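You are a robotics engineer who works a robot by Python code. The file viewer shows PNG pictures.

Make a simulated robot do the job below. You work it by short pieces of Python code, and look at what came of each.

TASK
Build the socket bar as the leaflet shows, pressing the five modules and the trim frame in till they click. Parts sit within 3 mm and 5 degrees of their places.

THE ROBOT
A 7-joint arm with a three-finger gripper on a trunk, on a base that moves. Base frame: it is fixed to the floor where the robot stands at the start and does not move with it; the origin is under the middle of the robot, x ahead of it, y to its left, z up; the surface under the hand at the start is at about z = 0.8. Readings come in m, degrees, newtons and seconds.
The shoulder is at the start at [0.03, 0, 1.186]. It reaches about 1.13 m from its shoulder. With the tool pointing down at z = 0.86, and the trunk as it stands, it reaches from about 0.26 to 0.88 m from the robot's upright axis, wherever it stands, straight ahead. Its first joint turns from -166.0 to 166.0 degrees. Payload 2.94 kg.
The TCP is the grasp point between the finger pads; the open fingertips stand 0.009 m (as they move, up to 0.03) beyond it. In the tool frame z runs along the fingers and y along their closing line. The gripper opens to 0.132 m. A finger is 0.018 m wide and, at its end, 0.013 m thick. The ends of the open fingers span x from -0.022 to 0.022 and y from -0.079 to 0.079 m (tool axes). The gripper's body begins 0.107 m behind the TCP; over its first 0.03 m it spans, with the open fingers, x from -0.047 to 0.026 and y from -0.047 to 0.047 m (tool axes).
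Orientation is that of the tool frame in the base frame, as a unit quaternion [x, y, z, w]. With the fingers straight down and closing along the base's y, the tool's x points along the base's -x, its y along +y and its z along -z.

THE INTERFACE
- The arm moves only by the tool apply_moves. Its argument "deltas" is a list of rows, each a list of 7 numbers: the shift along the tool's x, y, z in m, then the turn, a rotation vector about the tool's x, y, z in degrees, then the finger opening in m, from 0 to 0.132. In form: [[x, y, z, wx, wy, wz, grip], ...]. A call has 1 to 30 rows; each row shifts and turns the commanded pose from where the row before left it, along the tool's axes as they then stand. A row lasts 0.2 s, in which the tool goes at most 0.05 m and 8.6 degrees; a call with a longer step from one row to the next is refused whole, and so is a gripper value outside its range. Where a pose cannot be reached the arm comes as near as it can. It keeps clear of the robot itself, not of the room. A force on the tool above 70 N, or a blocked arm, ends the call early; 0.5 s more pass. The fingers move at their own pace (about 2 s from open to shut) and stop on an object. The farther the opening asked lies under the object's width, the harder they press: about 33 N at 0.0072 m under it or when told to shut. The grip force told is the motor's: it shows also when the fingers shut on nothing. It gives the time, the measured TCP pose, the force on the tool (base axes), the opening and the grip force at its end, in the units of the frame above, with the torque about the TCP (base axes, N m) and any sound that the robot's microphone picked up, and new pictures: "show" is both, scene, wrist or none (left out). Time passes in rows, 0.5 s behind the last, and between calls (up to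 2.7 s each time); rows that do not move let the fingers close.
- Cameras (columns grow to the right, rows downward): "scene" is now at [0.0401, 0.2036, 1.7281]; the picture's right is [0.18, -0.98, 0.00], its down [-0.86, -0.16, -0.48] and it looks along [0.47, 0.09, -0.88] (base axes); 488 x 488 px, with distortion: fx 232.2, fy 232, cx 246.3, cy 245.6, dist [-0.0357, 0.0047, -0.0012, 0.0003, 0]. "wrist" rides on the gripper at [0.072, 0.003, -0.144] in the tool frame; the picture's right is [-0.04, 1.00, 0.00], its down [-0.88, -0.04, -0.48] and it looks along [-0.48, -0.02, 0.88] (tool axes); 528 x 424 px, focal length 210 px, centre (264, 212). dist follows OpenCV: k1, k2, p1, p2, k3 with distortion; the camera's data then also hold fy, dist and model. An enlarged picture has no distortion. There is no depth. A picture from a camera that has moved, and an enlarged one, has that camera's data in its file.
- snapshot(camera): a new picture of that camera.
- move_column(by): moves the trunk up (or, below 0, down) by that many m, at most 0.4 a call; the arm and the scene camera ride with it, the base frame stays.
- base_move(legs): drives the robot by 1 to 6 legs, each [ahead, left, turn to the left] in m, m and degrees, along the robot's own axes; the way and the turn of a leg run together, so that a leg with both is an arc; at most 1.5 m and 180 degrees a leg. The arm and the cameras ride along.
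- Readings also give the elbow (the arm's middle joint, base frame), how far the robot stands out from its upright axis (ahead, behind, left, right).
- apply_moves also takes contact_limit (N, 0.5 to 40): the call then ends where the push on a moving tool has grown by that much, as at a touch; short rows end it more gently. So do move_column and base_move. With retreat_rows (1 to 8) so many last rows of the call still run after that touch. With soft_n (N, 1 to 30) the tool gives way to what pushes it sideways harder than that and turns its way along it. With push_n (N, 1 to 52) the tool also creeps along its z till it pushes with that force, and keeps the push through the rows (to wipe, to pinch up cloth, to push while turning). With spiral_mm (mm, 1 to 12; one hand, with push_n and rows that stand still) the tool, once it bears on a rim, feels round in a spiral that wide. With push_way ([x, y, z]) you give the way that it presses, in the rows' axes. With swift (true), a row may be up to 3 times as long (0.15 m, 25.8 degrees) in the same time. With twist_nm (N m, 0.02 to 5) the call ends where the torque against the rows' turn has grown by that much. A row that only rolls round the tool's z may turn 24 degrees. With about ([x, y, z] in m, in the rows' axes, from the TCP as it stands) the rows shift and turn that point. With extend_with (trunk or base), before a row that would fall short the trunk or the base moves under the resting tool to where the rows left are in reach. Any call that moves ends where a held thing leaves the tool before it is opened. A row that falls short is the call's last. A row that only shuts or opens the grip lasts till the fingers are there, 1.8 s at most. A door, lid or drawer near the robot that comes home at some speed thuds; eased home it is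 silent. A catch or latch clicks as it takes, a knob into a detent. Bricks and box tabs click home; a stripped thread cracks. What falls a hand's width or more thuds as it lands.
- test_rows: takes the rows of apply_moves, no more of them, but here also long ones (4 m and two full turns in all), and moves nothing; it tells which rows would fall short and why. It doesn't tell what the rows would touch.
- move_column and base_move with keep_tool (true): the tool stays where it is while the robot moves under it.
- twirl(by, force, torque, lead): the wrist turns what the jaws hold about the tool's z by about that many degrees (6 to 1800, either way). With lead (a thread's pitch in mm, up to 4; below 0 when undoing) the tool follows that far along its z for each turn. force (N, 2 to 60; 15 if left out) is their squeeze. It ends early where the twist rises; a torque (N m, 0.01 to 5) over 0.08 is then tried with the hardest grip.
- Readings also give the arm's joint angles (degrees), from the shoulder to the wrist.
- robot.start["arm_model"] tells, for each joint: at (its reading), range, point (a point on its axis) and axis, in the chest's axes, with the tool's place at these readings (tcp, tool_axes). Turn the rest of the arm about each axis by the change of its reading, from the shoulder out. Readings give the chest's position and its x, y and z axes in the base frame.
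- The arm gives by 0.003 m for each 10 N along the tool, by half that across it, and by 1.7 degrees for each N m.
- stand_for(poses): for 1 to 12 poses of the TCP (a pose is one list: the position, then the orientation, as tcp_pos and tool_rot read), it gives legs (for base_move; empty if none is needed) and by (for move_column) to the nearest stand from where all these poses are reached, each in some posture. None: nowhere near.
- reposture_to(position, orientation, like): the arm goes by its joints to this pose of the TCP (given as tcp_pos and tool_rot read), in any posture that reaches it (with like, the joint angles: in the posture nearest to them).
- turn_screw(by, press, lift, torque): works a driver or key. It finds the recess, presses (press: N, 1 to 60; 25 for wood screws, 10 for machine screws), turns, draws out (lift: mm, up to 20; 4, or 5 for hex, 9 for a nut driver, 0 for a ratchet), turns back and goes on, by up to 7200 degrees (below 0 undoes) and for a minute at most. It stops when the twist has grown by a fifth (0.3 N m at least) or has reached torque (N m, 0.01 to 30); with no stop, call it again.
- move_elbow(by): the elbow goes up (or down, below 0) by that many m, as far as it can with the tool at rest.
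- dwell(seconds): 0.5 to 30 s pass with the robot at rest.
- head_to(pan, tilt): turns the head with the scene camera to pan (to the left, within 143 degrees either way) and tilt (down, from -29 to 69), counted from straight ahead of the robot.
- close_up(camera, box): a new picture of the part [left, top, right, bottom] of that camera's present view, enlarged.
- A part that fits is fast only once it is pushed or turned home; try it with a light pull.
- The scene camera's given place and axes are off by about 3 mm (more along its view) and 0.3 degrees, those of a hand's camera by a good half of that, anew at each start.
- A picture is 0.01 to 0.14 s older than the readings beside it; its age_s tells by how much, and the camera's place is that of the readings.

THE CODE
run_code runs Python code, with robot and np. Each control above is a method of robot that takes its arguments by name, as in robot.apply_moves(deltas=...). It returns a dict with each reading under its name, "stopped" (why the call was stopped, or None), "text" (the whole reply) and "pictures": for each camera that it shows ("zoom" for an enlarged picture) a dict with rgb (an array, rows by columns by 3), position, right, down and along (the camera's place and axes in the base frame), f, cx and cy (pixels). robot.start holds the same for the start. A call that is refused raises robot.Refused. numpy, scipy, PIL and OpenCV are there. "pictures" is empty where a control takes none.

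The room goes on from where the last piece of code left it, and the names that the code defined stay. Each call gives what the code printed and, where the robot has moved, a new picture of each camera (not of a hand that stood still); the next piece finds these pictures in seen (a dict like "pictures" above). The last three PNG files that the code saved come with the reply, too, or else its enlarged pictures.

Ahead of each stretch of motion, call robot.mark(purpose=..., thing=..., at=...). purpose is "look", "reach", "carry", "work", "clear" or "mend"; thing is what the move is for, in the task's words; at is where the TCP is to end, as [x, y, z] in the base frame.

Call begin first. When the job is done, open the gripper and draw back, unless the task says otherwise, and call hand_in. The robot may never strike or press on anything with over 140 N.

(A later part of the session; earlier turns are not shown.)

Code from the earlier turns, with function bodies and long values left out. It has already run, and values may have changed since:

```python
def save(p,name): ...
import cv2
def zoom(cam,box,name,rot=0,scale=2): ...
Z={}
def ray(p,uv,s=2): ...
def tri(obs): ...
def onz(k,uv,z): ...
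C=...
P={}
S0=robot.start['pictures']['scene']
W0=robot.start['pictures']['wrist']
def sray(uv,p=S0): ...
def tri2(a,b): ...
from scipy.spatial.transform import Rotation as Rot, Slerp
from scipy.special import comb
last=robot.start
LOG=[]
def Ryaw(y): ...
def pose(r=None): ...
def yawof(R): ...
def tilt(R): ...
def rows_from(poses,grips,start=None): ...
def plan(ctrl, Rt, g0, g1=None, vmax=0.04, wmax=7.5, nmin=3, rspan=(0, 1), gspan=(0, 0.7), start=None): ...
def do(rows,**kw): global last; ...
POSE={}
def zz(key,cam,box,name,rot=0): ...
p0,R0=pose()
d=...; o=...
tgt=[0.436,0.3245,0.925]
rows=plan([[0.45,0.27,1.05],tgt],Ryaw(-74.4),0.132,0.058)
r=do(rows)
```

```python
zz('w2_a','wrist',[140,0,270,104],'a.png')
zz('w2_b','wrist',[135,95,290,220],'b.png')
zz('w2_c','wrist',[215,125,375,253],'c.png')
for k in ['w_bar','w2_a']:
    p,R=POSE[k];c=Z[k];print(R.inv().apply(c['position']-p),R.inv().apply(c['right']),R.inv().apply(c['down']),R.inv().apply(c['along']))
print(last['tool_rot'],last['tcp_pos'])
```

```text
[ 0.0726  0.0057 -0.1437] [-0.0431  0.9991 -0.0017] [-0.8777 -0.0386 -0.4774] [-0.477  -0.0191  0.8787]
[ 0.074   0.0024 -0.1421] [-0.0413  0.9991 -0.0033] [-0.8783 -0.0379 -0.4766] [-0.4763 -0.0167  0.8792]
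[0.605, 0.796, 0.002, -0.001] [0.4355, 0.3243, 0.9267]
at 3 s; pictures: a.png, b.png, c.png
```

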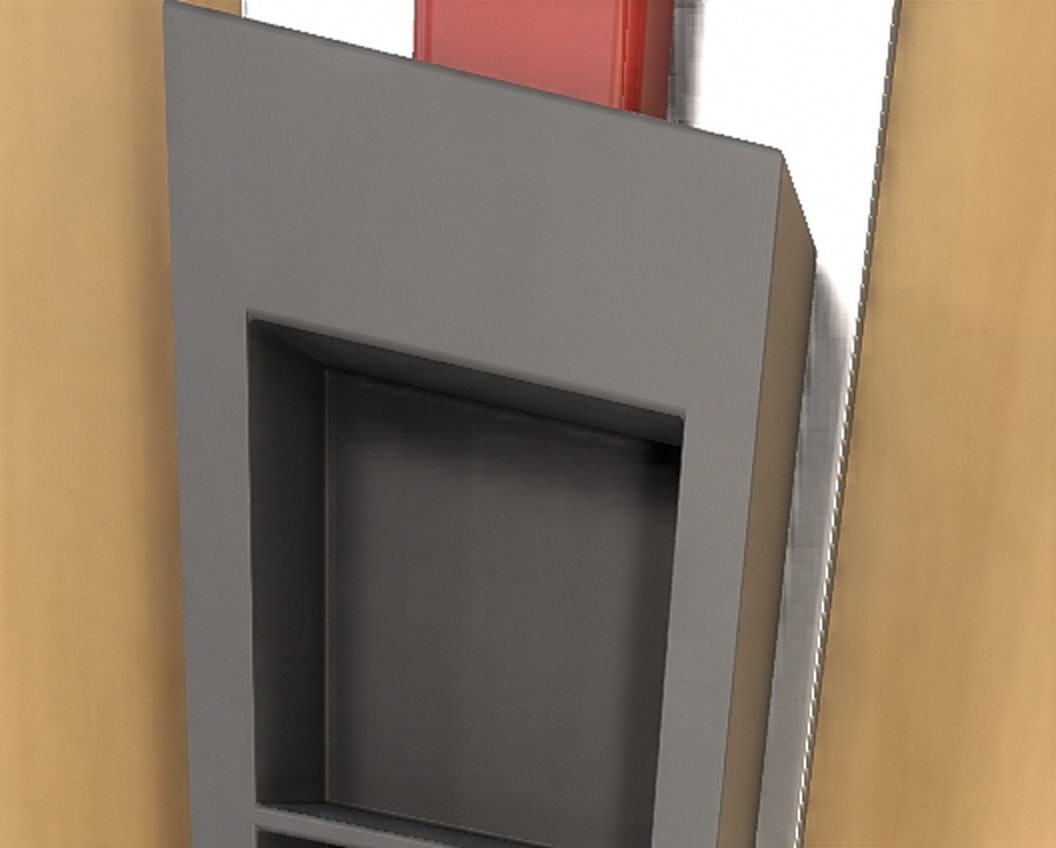

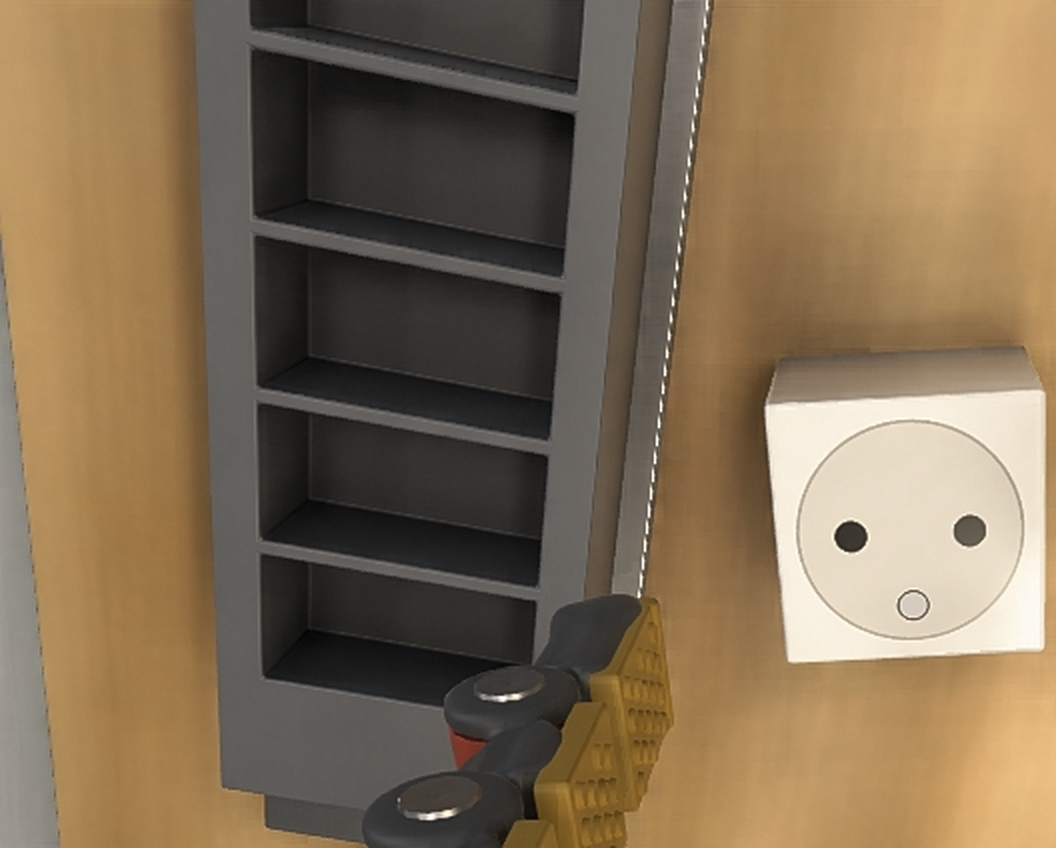

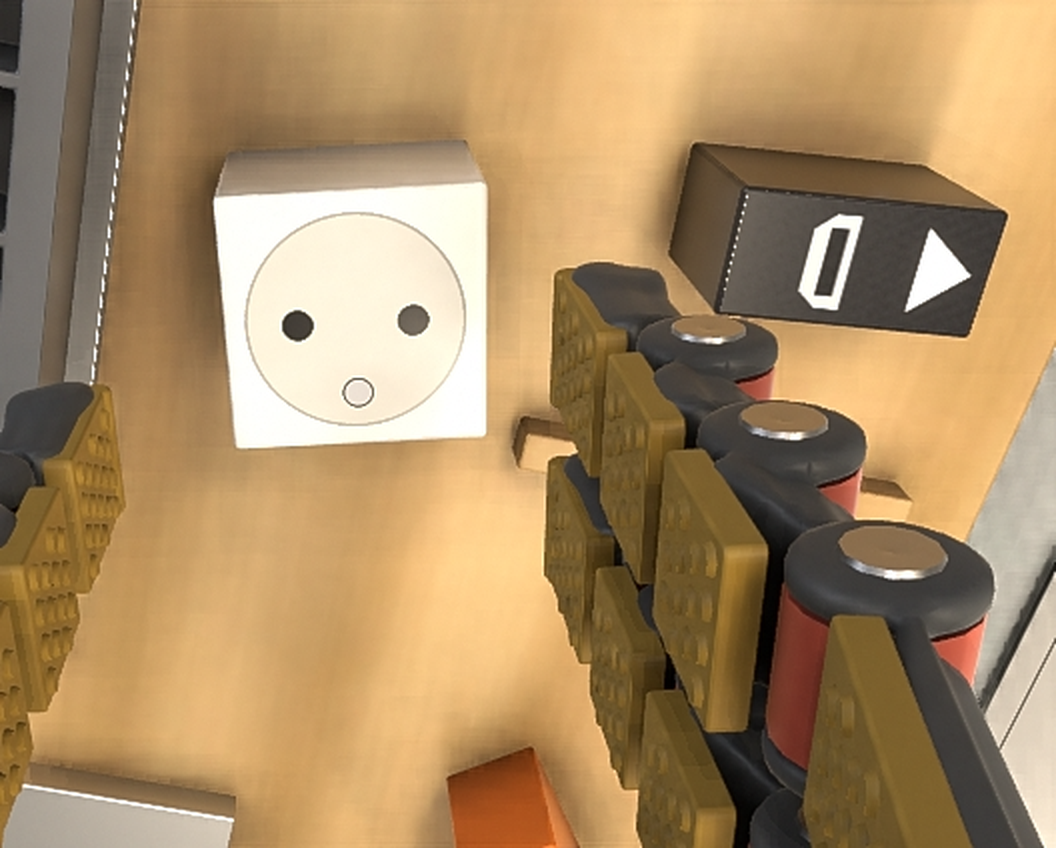

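```python
from scipy.optimize import least_squares
# observations: (picture, object, point name, uv in the 2x picture)
OBS=[]
def add(k,obj,d):
    for n,uv in d.items(): OBS.append((k,obj,n,uv))
add('s_bar','H',{'hbl':(196,358),'hbr':(756,435),'hfr':(731,607),'hfl':(156,525),'0bl':(259,387),'4br':(684,447),'4fr':(665,575),'0fl':(229,513)})
add('w_bar','H',{'hfr':(328,158),'hbr':(253,497),'4fr':(429,191),'4br':(366,446),'4fl':(537,180),'4bl':(470,436),'3fr':(546,179),'3br':(479,435),'3fl':(659,166),'3bl':(583,424),'2fr':(668,165),'2br':(592,423),'2fl':(780,153),'2bl':(697,412),'1fr':(790,152),'1br':(706,411),'1fl':(903,140),'1bl':(812,401),'0fr':(913,139),'0br':(822,400),'0bl':(1032,378)})
add('w2_a','H',{'hbl':(781,149),'0fl':(247,309),'0bl':(686,416),'0fr':(255,805),'0fl_':(326,369)})
add('w2_b','H',{'0fr':(250,30),'0br':(577,94),'1fl':(250,45),'1bl':(575,112),'1fr':(254,217),'1br':(563,277),'2fl':(255,233),'2bl':(561,294),'2fr':(258,387),'2br':(550,439),'3fl':(258,402),'3bl':(548,454),'3fr':(260,541),'3br':(538,586),'4fl':(260,554),'4bl':(536,600),'4fr':(263,678),'hfr':(221,787)})
# module corners are named in the module's own frame (b = arrow / pin side)
add('s_bar','S',{'br':(650,325),'fr':(521,336),'fl':(513,220),'bl':(639,211),'br_':(651,365)})
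add('w_sock','S',{'br':(366,168),'fr':(606,87),'fl':(583,322),'bl':(357,396),'br_':(251,174),'bl_':(246,384)})
add('w2_b','S',{'fr':(765,405),'fl':(1045,390),'bl':(1044,650),'br':(788,662),'fr_':(777,360),'fl_':(1025,346)})
add('w2_c','S',{'fr':(214,197),'fl':(487,182),'bl':(486,436),'br':(236,448)})
add('s_bar','K',{'fr':(577,118),'fl':(515,115),'bl':(526,10),'br':(584,12),'fr_':(578,163)})
add('w_sock','K',{'fr':(446,547),'fl':(549,531),'bl':(499,730),'br':(405,745),'fr_':(333,527),'br_':(298,712)})
add('w2_c','K',{'fl':(744,186),'bl':(1007,211),'br':(969,336),'fr':(717,314),'fl_':(695,143),'fr_':(668,251),'bl_':(925,166)})
add('s_rest','O',{'fl':(139,276),'bl':(249,227),'br':(277,272),'fr':(166,322),'fr_':(163,364)})
add('w_mods','O',{'fl':(975,348),'bl':(811,465),'br':(774,400),'fr':(937,281),'fr_':(872,262),'br_':(721,376)})
add('s_rest','B',{'bl':(464,149),'br':(523,153),'fr':(519,258),'fl':(459,254)})
add('w_mods','B',{'bl':(505,657),'br':(425,664),'fr':(426,501),'fl':(509,493),'fr_':(398,470),'fl_':(474,461)})
add('s_rest','G',{'bl':(679,264),'br':(736,255),'fr':(771,364),'fl':(712,374)})
add('w_mods','G',{'bl':(207,545),'br':(133,576),'fr':(73,419),'fl':(149,387),'fl_':(139,360)})
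add('s_rest','F',{'bl':(191,483),'br':(739,567),'fr':(734,732),'fl':(168,644),'ibl':(252,512),'ibr':(673,575),'ifr':(667,701),'ifl':(237,633)})
add('w_frame','F',{'bl':(909,532),'br':(93,592),'fr':(80,293),'fl':(955,221),'ibl':(817,504),'ibr':(187,551),'ifr':(183,321),'ifl':(848,268)})
V=dict(Hx=.357,Hy=.35,Ha=2.3,Hz=.851,HL=.189,HW=.059,PW=.0445,P0=.0445,PN=.0225,DV=.0024,PD=.028,
 Sx=.436,Sy=.3245,Sa=-74.4,Kx=.513,Ky=.351,Ka=7.4,Ox=.506,Oy=.202,Oa=-54.4,Bx=.55,By=.107,Ba=3.5,Gx=.523,Gy=.0245,Ga=21.3,
 Fx=.412,Fy=.102,Fa=1.4,Fz=.822,FL=.189,FW=.059,FiL=.1445,FiW=.045,ML=.043,MS=.043,MN=.021,Mz=.851,MH=.036)
for c in 'sw':
    for i in range(6): V[c+str(i)]=0.
def pock(v,i):
    T=v['P0']+4*(v['PN']+v['DV']);l=T/2
    if i==0: return l,l-v['P0']
    a=l-v['P0']-v['DV']-(i-1)*(v['PN']+v['DV']);return a,a-v['PN']
def model(v,obj,n):
    low=n.endswith('_');n=n.rstrip('_');sx=1 if n[-2]=='b' else -1;sy=1 if n[-1]=='l' else -1
    if obj=='H':
        if n[0]=='h': q=[sx*v['HW']/2,sy*v['HL']/2,v['Hz']]
        else: q=[sx*v['PW']/2,pock(v,int(n[0]))[0 if sy>0 else 1],v['Hz']-low*v['PD']]
    elif obj=='F': q=[sx*v['FiW']/2,sy*v['FiL']/2,v['Fz']] if n[0]=='i' else [sx*v['FW']/2,sy*v['FL']/2,v['Fz']]
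    else: q=[sx*v['ML']/2,sy*(v['MS'] if obj=='S' else v['MN'])/2,v['Mz']-low*v['MH']]
    a=np.radians(v[obj+'a']);c,s=np.cos(a),np.sin(a)
    return np.array([v[obj+'x']+c*q[0]-s*q[1],v[obj+'y']+s*q[0]+c*q[1],q[2]])
CT=np.array([.072,.003,-.144]);CR=Rot.from_matrix(np.array([[-0.042,0.9991,-0.0025],[-0.878,-0.038,-0.477],[-0.4767,-0.018,0.879]]).T)
def cam(v,k,mode='cam'):
    p=Z[k];c=k[0]
    if c=='w' and mode=='tcp':
        t,R=POSE[k];o=t+R.apply(CT);M=(R*CR).as_matrix()
    else:
        o=np.array(p['position']);M=Rot.from_matrix(np.array([p['right'],p['down'],p['along']]).T).as_matrix()
    return o+M@np.array([v[c+'0'],v[c+'1'],v[c+'2']]),M@Rot.from_rotvec([v[c+'3'],v[c+'4'],v[c+'5']]).as_matrix()
def proj(oM,p,X):
    q=(np.atleast_2d(X)-oM[0])@oM[1];return np.squeeze(2*np.stack([p['cx']+p['f']*q[:,0]/q[:,2],p['cy']+p['f']*q[:,1]/q[:,2]],1))
def BA(mode,V0):
    ks=list(V0)
    def res(x):
        v=dict(zip(ks,x));cs={k:cam(v,k,mode) for k in {o[0] for o in OBS}}
        r=[(proj(cs[k],Z[k],model(v,o,n))-uv)/1.2 for k,o,n,uv in OBS]
        pr=[v['s%d'%i]/(.003 if i<3 else .005) for i in range(6)]+[v['w%d'%i]/(.002 if i<3 else .003) for i in range(6)]
        return np.r_[np.concatenate(r),pr]
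    s=least_squares(res,[V0[k] for k in ks],x_scale='jac');v=dict(zip(ks,s.x))
    sd=np.sqrt(np.diag(np.linalg.inv(s.jac.T@s.jac)))
    print(mode,'cost',s.cost,'rms',np.sqrt(np.mean(s.fun[:-12]**2))*1.2)
    print(', '.join('%s %.4f(%.4f)'%(k,v[k],e) for k,e in zip(ks,sd)));return v,s
Vc,sc=BA('cam',V);Vt,st=BA('tcp',V)
```

```text
cam cost 99.1352059456759 rms 0.9965769906827547
Hx 0.3545(0.0007), Hy 0.3516(0.0008), Ha 2.5571(0.1315), Hz 0.8469(0.0019), HL 0.1904(0.0004), HW 0.0599(0.0002), PW 0.0449(0.0001), P0 0.0453(0.0001), PN 0.0227(0.0001), DV 0.0022(0.0001), PD 0.0239(0.0004), Sx 0.4369(0.0006), Sy 0.3277(0.0006), Sa -73.8011(0.1604), Kx 0.5155(0.0005), Ky 0.3562(0.0005), Ka 7.7875(0.1935), Ox 0.5086(0.0004), Oy 0.2045(0.0004), Oa -52.4773(0.2908), Bx 0.5560(0.0005), By 0.1092(0.0004), Ba 4.1360(0.2989), Gx 0.5274(0.0006), Gy 0.0247(0.0005), Ga 20.1360(0.3049), Fx 0.4127(0.0006), Fy 0.1028(0.0006), Fa 1.4335(0.1364), Fz 0.8171(0.0019), FL 0.1903(0.0004), FW 0.0598(0.0002), FiL 0.1457(0.0003), FiW 0.0457(0.0002), ML 0.0435(0.0001), MS 0.0438(0.0001), MN 0.0207(0.0001), Mz 0.8444(0.0019), MH 0.0352(0.0002), s0 -0.0028(0.0020), s1 -0.0018(0.0020), s2 0.0037(0.0019), s3 -0.0003(0.0020), s4 -0.0017(0.0019), s5 -0.0042(0.0021), w0 -0.0027(0.0008), w1 -0.0018(0.0011), w2 -0.0022(0.0015), w3 -0.0018(0.0011), w4 -0.0031(0.0013), w5 -0.0020(0.0020)
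tcp cost 101.69995098833945 rms 1.010061359797089
Hx 0.3569(0.0007), Hy 0.3484(0.0008), Ha 2.4991(0.1316), Hz 0.8504(0.0019), HL 0.1896(0.0004), HW 0.0597(0.0002), PW 0.0447(0.0001), P0 0.0451(0.0001), PN 0.0226(0.0001), DV 0.0022(0.0001), PD 0.0237(0.0004), Sx 0.4389(0.0006), Sy 0.3245(0.0006), Sa -73.8684(0.1605), Kx 0.5171(0.0005), Ky 0.3528(0.0005), Ka 7.7137(0.1936), Ox 0.5102(0.0004), Oy 0.2018(0.0004), Oa -52.5232(0.2907), Bx 0.5573(0.0005), By 0.1071(0.0004), Ba 4.0965(0.2988), Gx 0.5288(0.0006), Gy 0.0230(0.0005), Ga 20.0993(0.3048), Fx 0.4148(0.0006), Fy 0.1008(0.0006), Fa 1.4252(0.1365), Fz 0.8206(0.0019), FL 0.1894(0.0004), FW 0.0595(0.0002), FiL 0.1450(0.0003), FiW 0.0454(0.0002), ML 0.0433(0.0001), MS 0.0436(0.0001), MN 0.0206(0.0001), Mz 0.8480(0.0019), MH 0.0350(0.0002), s0 -0.0008(0.0020), s1 -0.0033(0.0020), s2 0.0062(0.0019), s3 0.0008(0.0020), s4 -0.0004(0.0019), s5 -0.0039(0.0021), w0 -0.0019(0.0008), w1 0.0003(0.0011), w2 -0.0018(0.0015), w3 -0.0010(0.0011), w4 -0.0033(0.0013), w5 -0.0009(0.0020)
at 3 s; pictures: none, as the robot has not moved
```

```python
FO=[('w_f2',(155,75),1,.013,1),('w_f2',(134,215),1,.013,-1),('w_f2',(122,280),1,-.013,1),('w_f2',(104,402),1,-.013,-1),('w_f1',(797,95),-1,0,1),('w_f1',(830,225),-1,0,-1),
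('w2_c',(555,272),1,.013,1),('w2_c',(552,398),1,.013,-1),('w2_c',(549,458),1,-.013,1),('w2_c',(544,570),1,-.013,-1),('w2_c',(110,386),-1,0,1),('w2_c',(125,502),-1,0,-1)]
def fres(x):
    o=x[:3];M=(CR*Rot.from_rotvec(x[3:6])).as_matrix();r=[]
    for k,uv,s,xc,e in FO:
        w,z=(0.1322,0.009) if k!='w2_c' else (0.0579,x[6])
        r.append((proj((o,M),Z[k],np.array([xc*x[9]+e*x[7],s*(w/2+x[8]),z]))-uv)/2)
    return np.r_[np.concatenate(r),(x[:3]-CT)/.002,(x[3:6]-[Vc['w3'],Vc['w4'],Vc['w5']])/.0015,x[8]/.001,(x[9]-1)/.02]
s=least_squares(fres,np.r_[CT,0,0,0,.028,.009,0,1],x_scale='jac');print(s.x,np.sqrt(np.diag(np.linalg.inv(s.jac.T@s.jac))),s.fun)
for v in (Vc,Vt): print(CT+CR.apply([v['w0'],v['w1'],v['w2']]))
```

```text
[ 0.0735  0.002  -0.1438 -0.0015 -0.0034 -0.0004  0.0304  0.0087  0.0004  1.006 ] [0.0004 0.0003 0.0006 0.0015 0.0015 0.001  0.0004 0.0001 0.0002 0.008 ] [ 0.7125  0.6648 -0.2906  0.681   0.4244  0.3491 -0.4863 -0.3277  0.3352  0.4273 -0.3274 -1.7738  0.2486 -1.0235 -0.6505  0.2266 -0.2618 -0.0122
  0.1387  0.2141  0.0575 -0.4172 -0.1067  0.8411  0.7356 -0.4866  0.0904  0.2188 -0.1897  1.0632  0.3751  0.3005]
[ 0.0747  0.0004 -0.1451]
[ 0.0727  0.0012 -0.1457]
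at 3 s; pictures: none, as the robot has not moved
```

```python
CTt=s.x[:3].copy();CRt=CR*Rot.from_rotvec(s.x[3:6])
TIP=0.030
def toolpose_from(v,k):
    o,M=cam(v,k,'cam');R=Rot.from_matrix(M)*CRt.inv();return o-R.apply(CTt),R
tp,tR=toolpose_from(Vc,'w2_c');print(tp,yawof(tR),tilt(tR),'reading',pose()[0])
off=pose()[0]-tp
tgt=np.array([Vc['Sx'],Vc['Sy'],Vc['Mz']-0.009+TIP]);print('target',tgt,'in readings',tgt+off)
robot.mark(purpose='reach',thing='white socket module',at=list(tgt+off))
rows=plan([[tgt[0],tgt[1],tp[2]-0.015],tgt],Ryaw(Vc['Sa']),0.058,vmax=0.016,start=(tp,tR))
rows+=[[0,0,0,0,0,0,0.058],[0,0,0,0,0,0,0.032]]
r=do(rows)
zz('w3_c','wrist',[195,130,345,250],'a.png')
p,R=pose();c=Z['w3_c'];print(R.inv().apply(c['position']-p),toolpose_from(Vc,'w3_c')[0])
zz('s3','scene',[205,225,275,295],'b.png');
```

```text
[0.4327 0.3269 0.926 ] -74.34675106695938 [0.068  0.2666] reading [0.4355 0.3243 0.9267]
target [0.4369 0.3277 0.8654] in readings [0.4397 0.3251 0.8661]
t 6.5 pos [0.4392 0.3244 0.8677] yaw -73.90 tilt [-0.1378 -0.1832] F [-0.2, 0.1, -0.8] M [0.02, -0.02, -0.03] w 0.0439 gf 32.5 stop None
   mean force : [0.1, 0.03, 0.02]
   joints allow a turn about the tool's z of : [60.0, -280.0]
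[ 0.0748  0.0025 -0.1423] [0.4353 0.3278 0.8671]
at 6 s; pictures: scene, wrist, a.png, b.png
```

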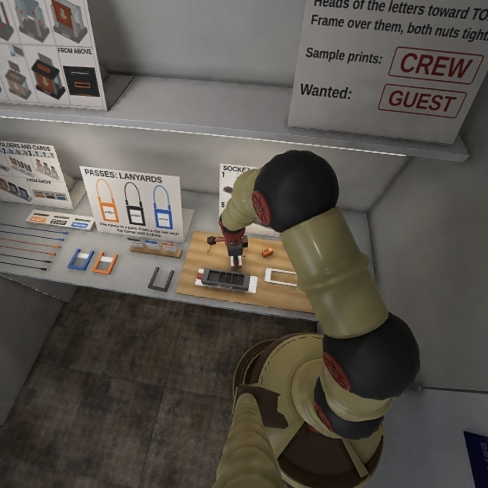

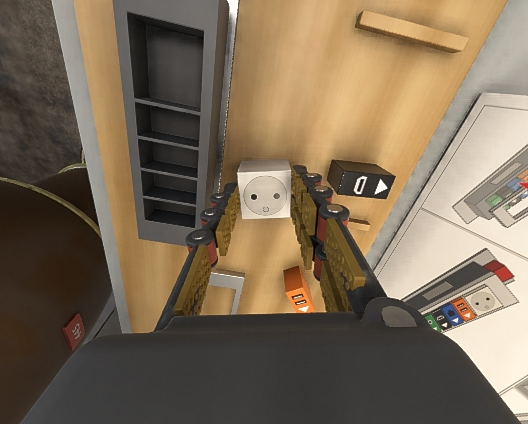

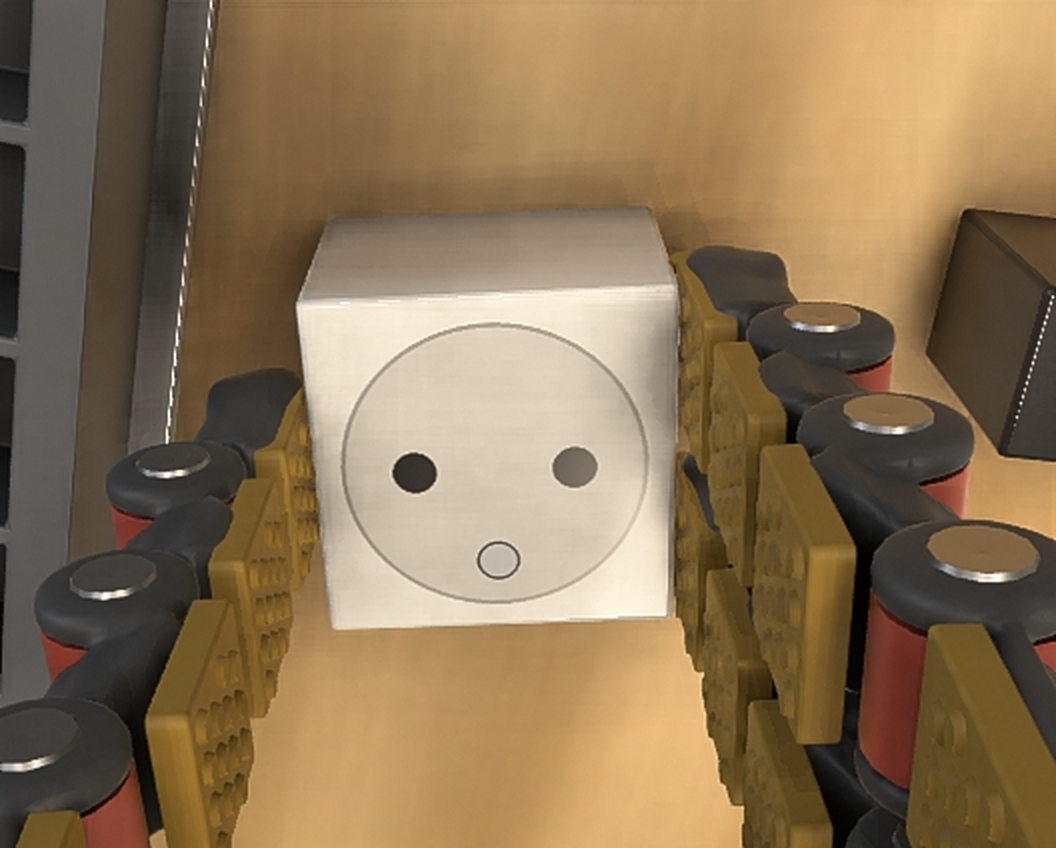

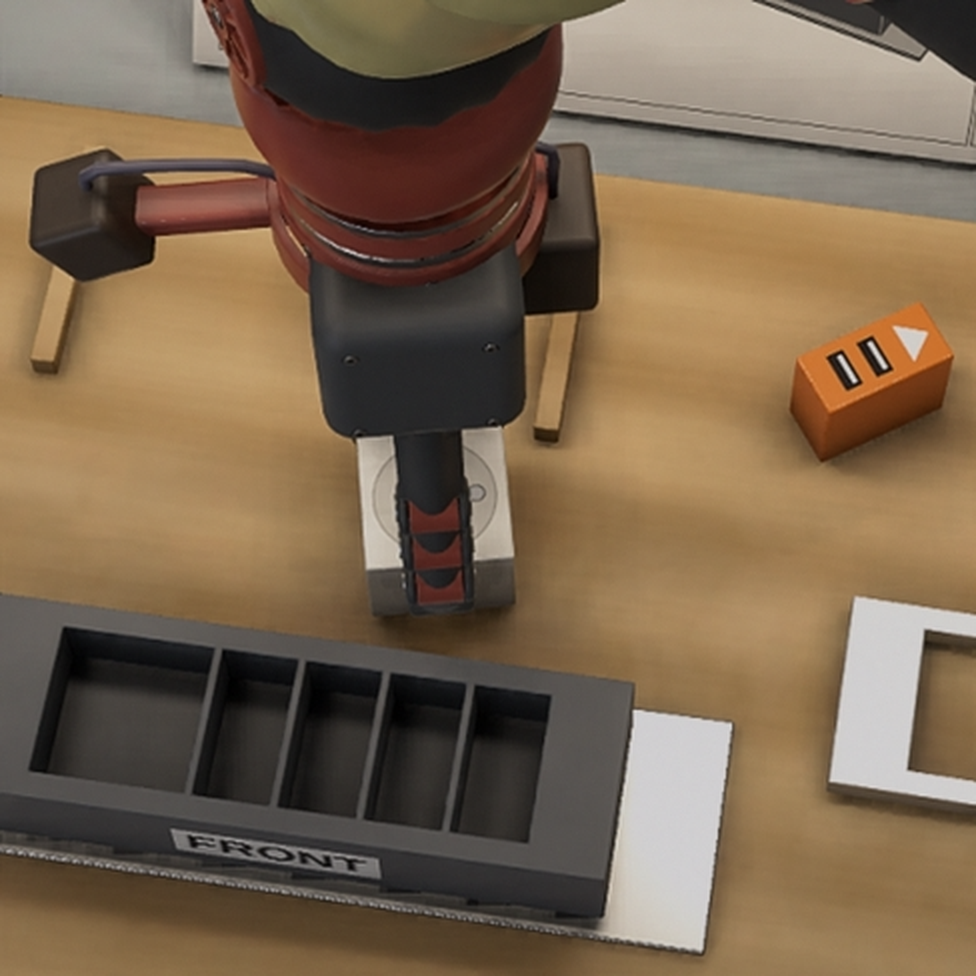

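```python
zz('w3_a','wrist',[105,0,255,120],'a.png')
zz('w3_b','wrist',[90,110,260,247],'b.png')
zz('w3_d','wrist',[280,135,420,248],'c.png');
```

```text
at 6 s; pictures: a.png, b.png, c.png
```

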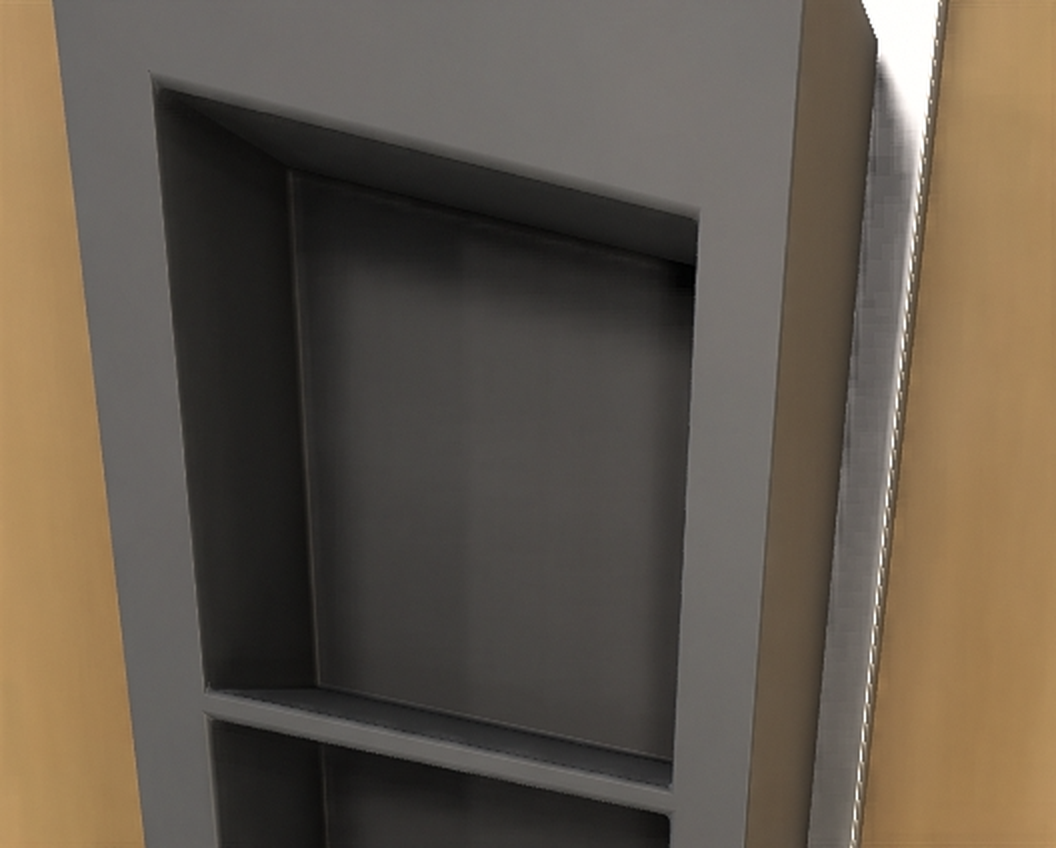

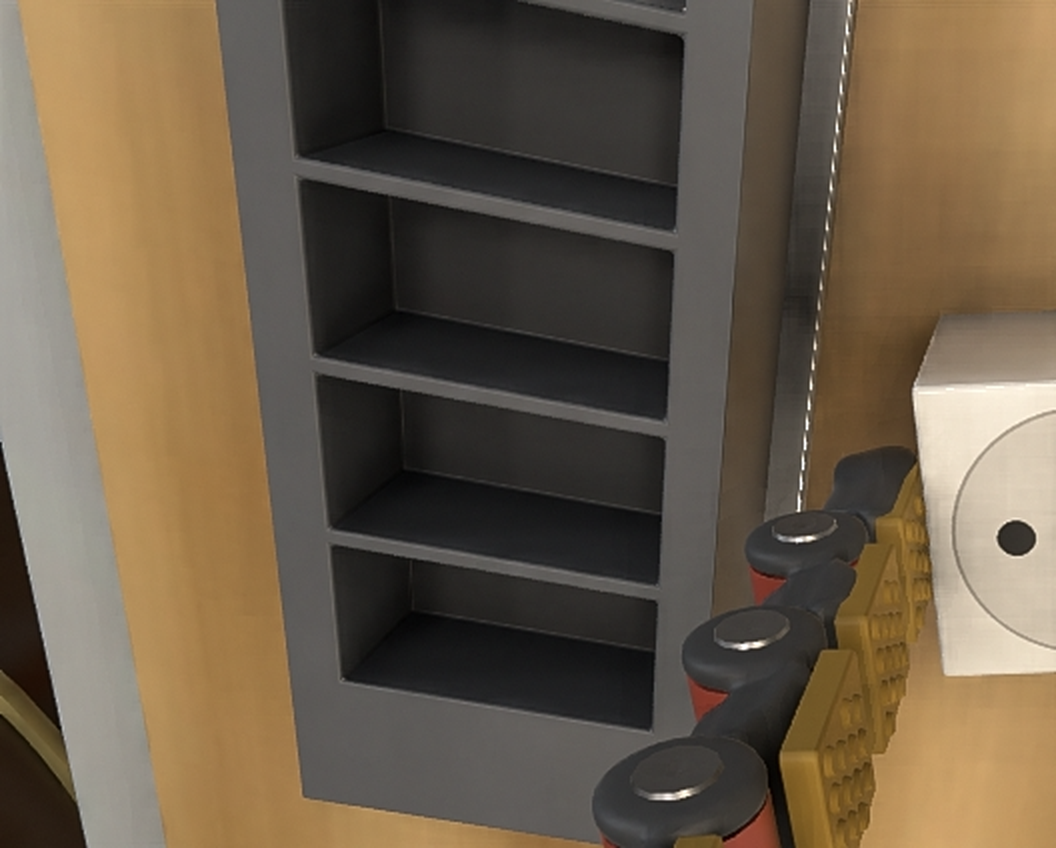

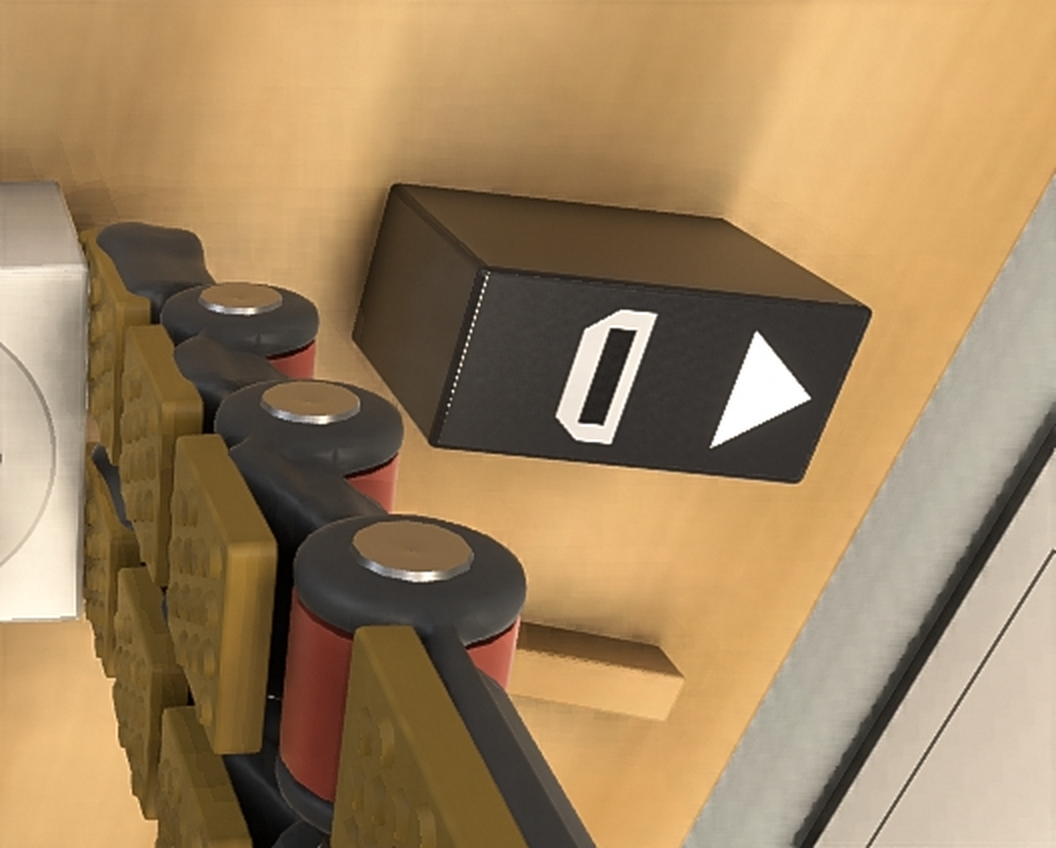

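```python
add('w3_a','H',{'0fl':(152,77),'0bl':(699,213),'0fr':(205,691),'0br':(673,791),'1fl':(207,715),'1bl':(671,814),'0fl_':(290,168),'0fr_':(318,686)})
add('w3_b','H',{'1bl':(685,35),'1fr':(296,158),'1br':(677,233),'2fl':(298,176),'2bl':(674,250),'2fr':(313,356),'2br':(667,422),'3fl':(314,372),'3bl':(665,437),'3fr':(329,529),'3br':(659,586),'4fl':(330,544),'4bl':(658,600),'4fr':(341,680),'4br':(653,731),'hfr':(303,797),'1fr_':(386,128),'2fr_':(396,309),'3fr_':(405,470),'4fr_':(413,612)})
add('w3_d','K',{'fl':(483,265),'bl':(873,308),'br':(801,484),'fr':(431,446),'fl_':(394,183),'fr_':(352,340),'bl_':(725,218)})
Vc,sc=BA('cam',Vc);Vt,st=BA('tcp',Vt)
def inhand(k,d,dims,x0=(0,0,0.022,0,0,0),free_tilt=0.01):
    # pose of a held box in the tool frame; module frame: x = arrow, y = left, z = up
    L,Wd,H=dims
    def pt(n):
        low=n.endswith('_');n=n.rstrip('_');return np.array([(1 if n[0]=='b' else -1)*L/2,(1 if n[1]=='l' else -1)*Wd/2,-H*low])
    def res(x):
        R=Rot.from_rotvec(x[3:])*Rot.from_matrix(np.diag([-1.,1,-1]))
        return np.r_[np.concatenate([proj((CTt,CRt.as_matrix()),Z[k],x[:3]+R.apply(pt(n)))-uv for n,uv in d.items()])/1.5,x[3:5]/free_tilt]
    s=least_squares(res,x0,x_scale='jac');print('in hand',s.x[:3],np.degrees(s.x[3:]),'res',s.fun.round(1));return s.x
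xS=inhand('w3_c',{'fr':(296,301),'fl':(678,283),'bl':(672,618),'br':(332,630),'fr_':(330,219),'fl_':(651,207)},(.0438,.0438,.035))
```

```text
cam cost 212.83035255861333 rms 1.2675201936468368
Hx 0.3579(0.0004), Hy 0.3481(0.0007), Ha 2.6443(0.1282), Hz 0.8542(0.0016), HL 0.1881(0.0002), HW 0.0593(0.0002), PW 0.0447(0.0001), P0 0.0449(0.0001), PN 0.0223(0.0000), DV 0.0022(0.0000), PD 0.0222(0.0001), Sx 0.4394(0.0003), Sy 0.3247(0.0006), Sa -73.6789(0.1598), Kx 0.5168(0.0004), Ky 0.3528(0.0004), Ka 7.7990(0.1604), Ox 0.5107(0.0002), Oy 0.2030(0.0004), Oa -52.3513(0.2898), Bx 0.5580(0.0003), By 0.1087(0.0003), Ba 4.2169(0.2989), Gx 0.5299(0.0005), Gy 0.0249(0.0004), Ga 20.3344(0.3053), Fx 0.4158(0.0003), Fy 0.1020(0.0006), Fa 1.5470(0.1358), Fz 0.8245(0.0016), FL 0.1885(0.0003), FW 0.0593(0.0002), FiL 0.1443(0.0003), FiW 0.0453(0.0002), ML 0.0429(0.0001), MS 0.0434(0.0001), MN 0.0207(0.0001), Mz 0.8510(0.0016), MH 0.0352(0.0001), s0 -0.0027(0.0020), s1 -0.0075(0.0019), s2 0.0095(0.0017), s3 -0.0017(0.0019), s4 0.0011(0.0019), s5 -0.0068(0.0021), w0 0.0004(0.0006), w1 0.0053(0.0009), w2 -0.0034(0.0014), w3 0.0034(0.0005), w4 -0.0076(0.0011), w5 -0.0068(0.0020)
tcp cost 322.38072136465337 rms 1.5830168367537605
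Hx 0.3584(0.0004), Hy 0.3526(0.0007), Ha 1.9709(0.1264), Hz 0.8536(0.0016), HL 0.1902(0.0002), HW 0.0596(0.0002), PW 0.0446(0.0001), P0 0.0450(0.0001), PN 0.0227(0.0001), DV 0.0021(0.0000), PD 0.0233(0.0001), Sx 0.4402(0.0003), Sy 0.3284(0.0005), Sa -74.1800(0.1588), Kx 0.5187(0.0004), Ky 0.3561(0.0004), Ka 7.3767(0.1597), Ox 0.5108(0.0002), Oy 0.2050(0.0004), Oa -52.7589(0.2891), Bx 0.5574(0.0003), By 0.1098(0.0003), Ba 3.8156(0.2972), Gx 0.5281(0.0005), Gy 0.0258(0.0004), Ga 19.7079(0.3024), Fx 0.4148(0.0003), Fy 0.1044(0.0006), Fa 1.0400(0.1344), Fz 0.8241(0.0017), FL 0.1895(0.0003), FW 0.0595(0.0002), FiL 0.1451(0.0003), FiW 0.0454(0.0002), ML 0.0435(0.0001), MS 0.0436(0.0001), MN 0.0208(0.0001), Mz 0.8522(0.0016), MH 0.0344(0.0001), s0 -0.0037(0.0020), s1 -0.0028(0.0020), s2 0.0019(0.0016), s3 0.0050(0.0019), s4 -0.0004(0.0019), s5 0.0023(0.0021), w0 -0.0002(0.0006), w1 -0.0038(0.0009), w2 -0.0075(0.0014), w3 -0.0126(0.0005), w4 -0.0030(0.0011), w5 0.0072(0.0019)
in hand [-0.0006 -0.0002  0.0205] [-0.5972 -0.2119 -0.1173] res [ 0.  -0.6  0.2  1.   0.5 -0.3  0.1 -0.7 -1.3  0.8  0.4 -0.3 -1.  -0.4]
at 6 s; pictures: none, as the robot has not moved
```

```python
def station(k): return 'w1' if k in('w_bar','w_sock','w_mods','w_frame') else k.split('_')[0]
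def camS(v,k):
    if k[0]=='s': return cam(v,k,'cam')
    st=station(k);t,R=POSE[k]
    t=t+np.array([v[st+'t%d'%i] for i in range(3)]);R=Rot.from_rotvec([v[st+'r%d'%i] for i in range(3)])*R
    return t+R.apply(CTt+np.array([v['w0'],v['w1'],v['w2']])),(R*CRt*Rot.from_rotvec([v['w3'],v['w4'],v['w5']])).as_matrix()
def toolS(v,k):
    st=station(k);t,R=POSE[k]
    return t+np.array([v[st+'t%d'%i] for i in range(3)]),Rot.from_rotvec([v[st+'r%d'%i] for i in range(3)])*R
def BA2(V0,show=True):
    V0=dict(V0);sts={station(o[0]):o[0] for o in OBS if o[0][0]=='w'}
    for st in sts:
        for i in range(3): V0.setdefault(st+'t%d'%i,0.);V0.setdefault(st+'r%d'%i,0.)
    ks=list(V0);pics={o[0] for o in OBS}
    def res(x):
        v=dict(zip(ks,x));cs={k:camS(v,k) for k in pics}
        r=[(proj(cs[k],Z[k],model(v,o,n))-uv)/1.3 for k,o,n,uv in OBS]
        pr=[v['s%d'%i]/(.003 if i<3 else .005) for i in range(6)]+[v['w%d'%i]/(.0005 if i<3 else .002) for i in range(6)]
        for st in sts: pr+=[v[st+'t%d'%i]/.001 for i in range(3)]+[v[st+'r%d'%i]/.0025 for i in range(3)]
        pr+=[(v['HL']-.19)/.0005]
        return np.r_[np.concatenate(r),pr]
    s=least_squares(res,[V0[k] for k in ks],x_scale='jac');v=dict(zip(ks,s.x))
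    n=2*len(OBS);print('cost',s.cost,'rms px',np.sqrt(np.mean(s.fun[:n]**2))*1.3)
    if show: print(', '.join('%s %.4f'%(k,v[k]) for k in ks))
    bad=[(OBS[i][:3],(s.fun[2*i:2*i+2]*1.3).round(1)) for i in range(len(OBS)) if np.abs(s.fun[2*i:2*i+2]).max()>2.5];print('bad',bad)
    return v
V2=dict(Vt)
for i in range(6): V2['w%d'%i]=0.
V2=BA2(V2)
def pocket(v,i): return np.mean([model(v,'H',str(i)+n) for n in('fl','fr','bl','br')],0)
print([pocket(V2,i) for i in range(5)])
for k in ['w_bar','w2_a','w3_a']:
    t,R=toolS(V2,k);print(k,t,yawof(R),tilt(R),'| read',POSE[k][0],yawof(POSE[k][1]),tilt(POSE[k][1]))
```

```text
cost 119.93127903632352 rms px 1.060829406553317
Hx 0.3569, Hy 0.3490, Ha 2.4190, Hz 0.8478, HL 0.1900, HW 0.0598, PW 0.0449, P0 0.0452, PN 0.0226, DV 0.0022, PD 0.0230, Sx 0.4391, Sy 0.3249, Sa -73.9485, Kx 0.5175, Ky 0.3532, Ka 7.5910, Ox 0.5105, Oy 0.2019, Oa -52.5613, Bx 0.5577, By 0.1067, Ba 4.0341, Gx 0.5290, Gy 0.0224, Ga 20.0668, Fx 0.4146, Fy 0.1005, Fa 1.3329, Fz 0.8181, FL 0.1900, FW 0.0597, FiL 0.1455, FiW 0.0456, ML 0.0435, MS 0.0437, MN 0.0209, Mz 0.8454, MH 0.0350, s0 -0.0019, s1 -0.0027, s2 0.0056, s3 0.0005, s4 0.0006, s5 -0.0029, w0 0.0000, w1 -0.0003, w2 -0.0001, w3 0.0005, w4 -0.0011, w5 0.0002, w1t0 0.0003, w1r0 -0.0018, w1t1 -0.0004, w1r1 -0.0004, w1t2 0.0014, w1r2 -0.0005, w2t0 -0.0000, w2r0 0.0016, w2t1 -0.0004, w2r1 -0.0008, w2t2 -0.0003, w2r2 0.0001, w3t0 -0.0007, w3r0 0.0001, w3t1 0.0005, w3r1 -0.0003, w3t2 -0.0007, w3r2 -0.0002
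bad [(('w2_a', 'H', '0fl'), array([0.2, 5. ])), (('w2_a', 'H', '0fl_'), array([-0.3, -4.1])), (('w2_c', 'K', 'fr_'), array([1.1, 4.7])), (('s_rest', 'O', 'fr'), array([3.5, 0.3])), (('w3_a', 'H', '0fl_'), array([-0. , -3.5])), (('w3_b', 'H', '4fr_'), array([-0.1, -3.6]))]
[array([0.3548, 0.3984, 0.8478]), array([0.3563, 0.3624, 0.8478]), array([0.3574, 0.3377, 0.8478]), array([0.3584, 0.3129, 0.8478]), array([0.3595, 0.2882, 0.8478])]
w_bar [ 0.4983 -0.0106  1.1371] -0.029097993768184706 [-0.0891 -0.2182] | read [ 0.498  -0.0102  1.1357] 0.00011459155902601188 [-0.1146 -0.1146]
w2_a [0.4355 0.3239 0.9264] -74.46840429577189 [0.0909 0.3447] | read [0.4355 0.3243 0.9267] -74.47354500171022 [0.0475 0.2518]
w3_a [0.4385 0.3249 0.867 ] -73.90908111754575 [-0.1203 -0.1794] | read [0.4392 0.3244 0.8677] -73.90047574406623 [-0.1378 -0.1832]
at 6 s; pictures: none, as the robot has not moved
```

```python
def sim(rows,start=None):
    p,R=start or pose();out=[]
    for r in rows:
        p=p+R.apply(r[:3]);R=R*Rot.from_rotvec(r[3:6],degrees=True);out.append((p,R))
    return out
def tool_for(x,top,yaw):
    # tool pose that puts a held box's top centre at 'top' with the box heading 'yaw'
    R=Ryaw(yaw-np.degrees(-x[5]));return np.array(top)-R.apply(x[:3]),R
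st=toolS(V2,'w3_a')
pk=pocket(V2,0);tp,tR=tool_for(xS,pk+[0,0,0.035+0.006],V2['Ha'])
print(tp,yawof(tR))
rows=plan([[st[0][0],st[0][1],0.935],[st[0][0],st[0][1],0.945],[tp[0],tp[1],0.945],tp],tR,0.032,vmax=0.025,wmax=8.2,rspan=(0.12,0.95),start=st)
for p,R in sim(rows,st): print(p,round(yawof(R),1),'bottom %.4f'%(p[2]-0.0555))
```

```text
[0.3542 0.3987 0.9093] 2.3017656215913536
[0.4385 0.325  0.873 ] -73.9 bottom 0.8175
[0.4384 0.325  0.882 ] -72.8 bottom 0.8265
[0.438  0.3253 0.8935] -68.2 bottom 0.8380
[0.4366 0.3266 0.9068] -62.4 bottom 0.8513
[0.4322 0.3304 0.9205] -55.5 bottom 0.8650
[0.4232 0.3384 0.9307] -47.9 bottom 0.8752
[0.4114 0.3486 0.9356] -39.8 bottom 0.8801
[0.3991 0.3594 0.9368] -31.6 bottom 0.8813
[0.3871 0.3699 0.9358] -23.6 bottom 0.8803
[0.3761 0.3796 0.9328] -16.0 bottom 0.8773
[0.3665 0.3879 0.9283] -9.1 bottom 0.8728
[0.3592 0.3943 0.9222] -3.3 bottom 0.8667
[0.3552 0.3979 0.9151] 1.2 bottom 0.8596
[0.3542 0.3987 0.9093] 2.3 bottom 0.8538
at 6 s; pictures: none, as the robot has not moved
```

```python
robot.mark(purpose='carry',thing='white socket module',at=[float(tp[0]),float(tp[1]),0.8805])
r=do(rows)
zz('w4_a','wrist',[190,105,350,233],'a.png')
zz('s4','scene',[192,245,252,305],'b.png');
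```

```text
t 9.6 pos [0.3542 0.3985 0.9066] yaw 2.41 tilt [-0.1169  0.1121] F [1.0, -0.5, -0.7] M [-0.02, 0.02, -0.03] w 0.0439 gf 32.4 stop None
   joints allow a turn about the tool's z of : [120.0, -220.0]
at 10 s; pictures: scene, wrist, a.png, b.png
```

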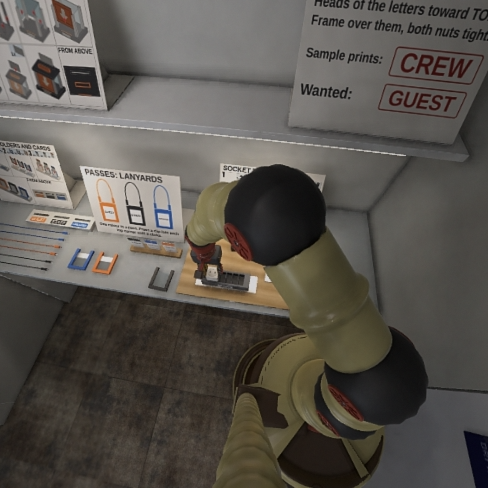

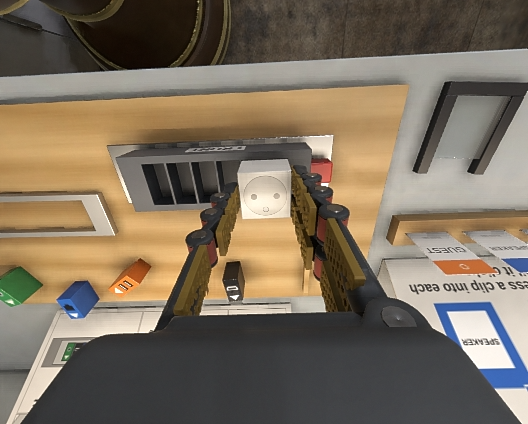

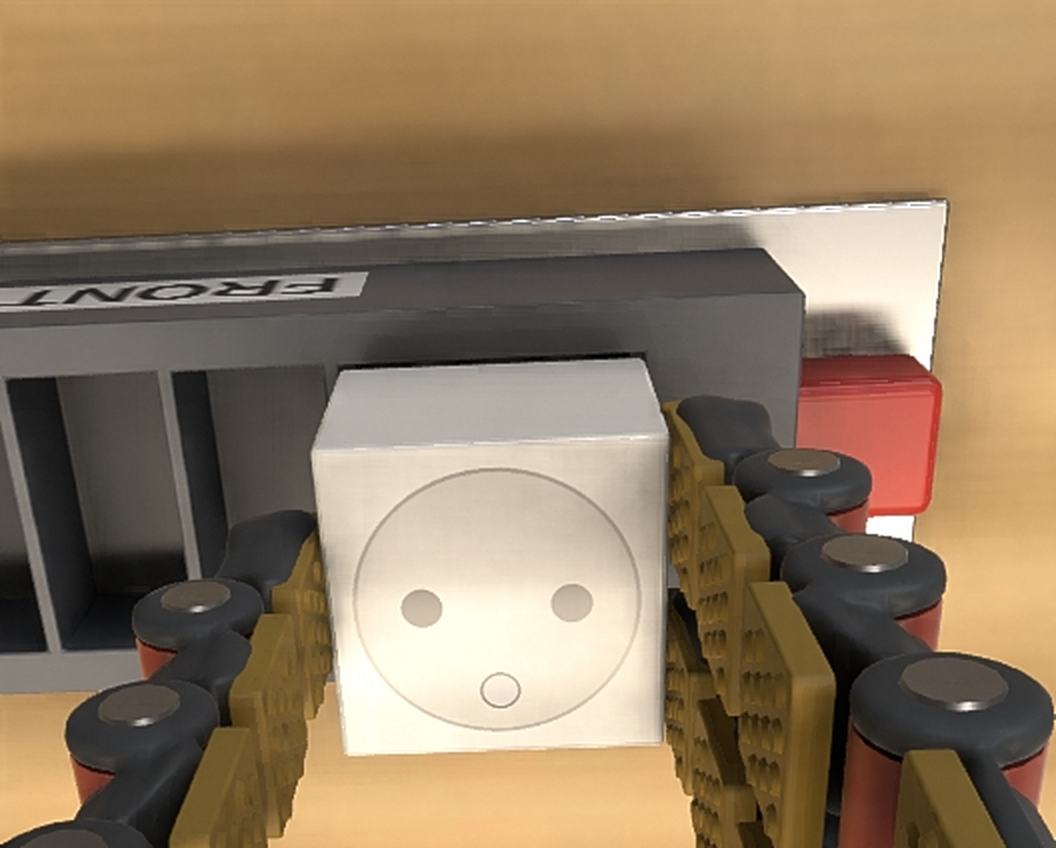

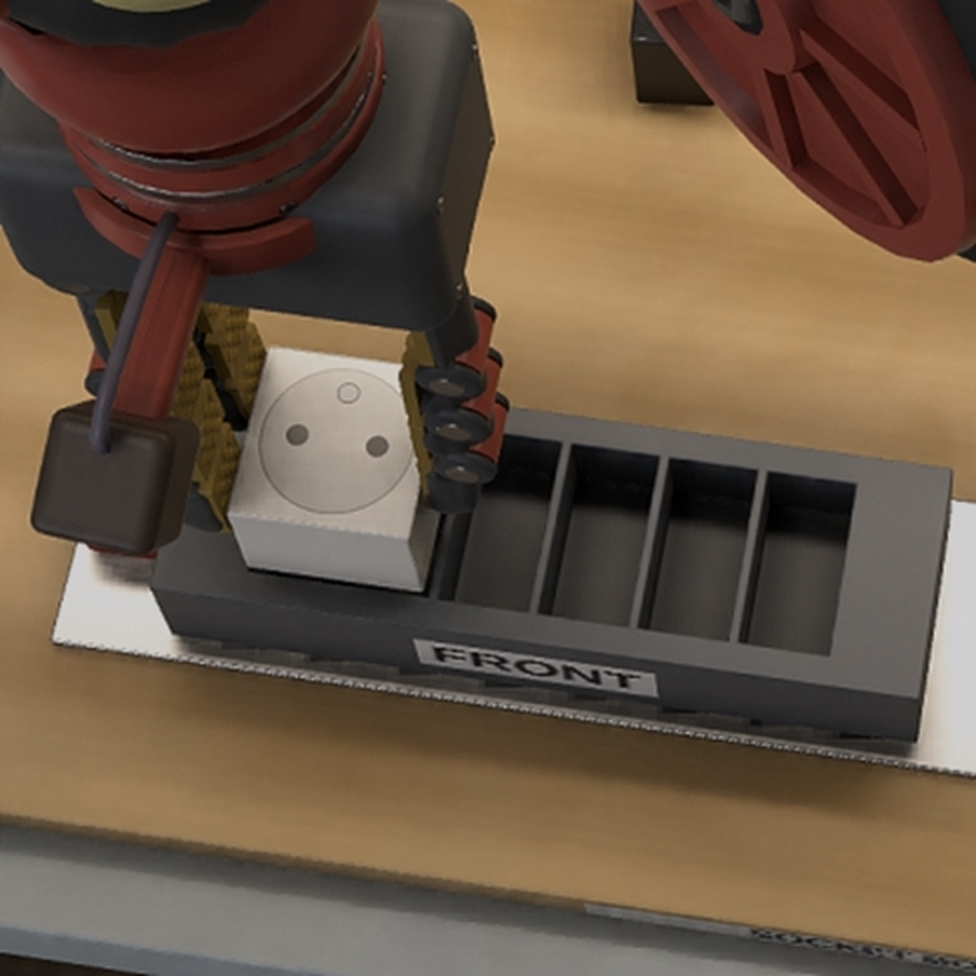

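```python
zz('w4_b','wrist',[105,125,245,237],'b.png')
zz('w4_c','wrist',[225,135,315,207],'c.png')
zz('w4_d','wrist',[40,235,260,330],'a.png');
```

```text
at 10 s; pictures: b.png, c.png, a.png
```

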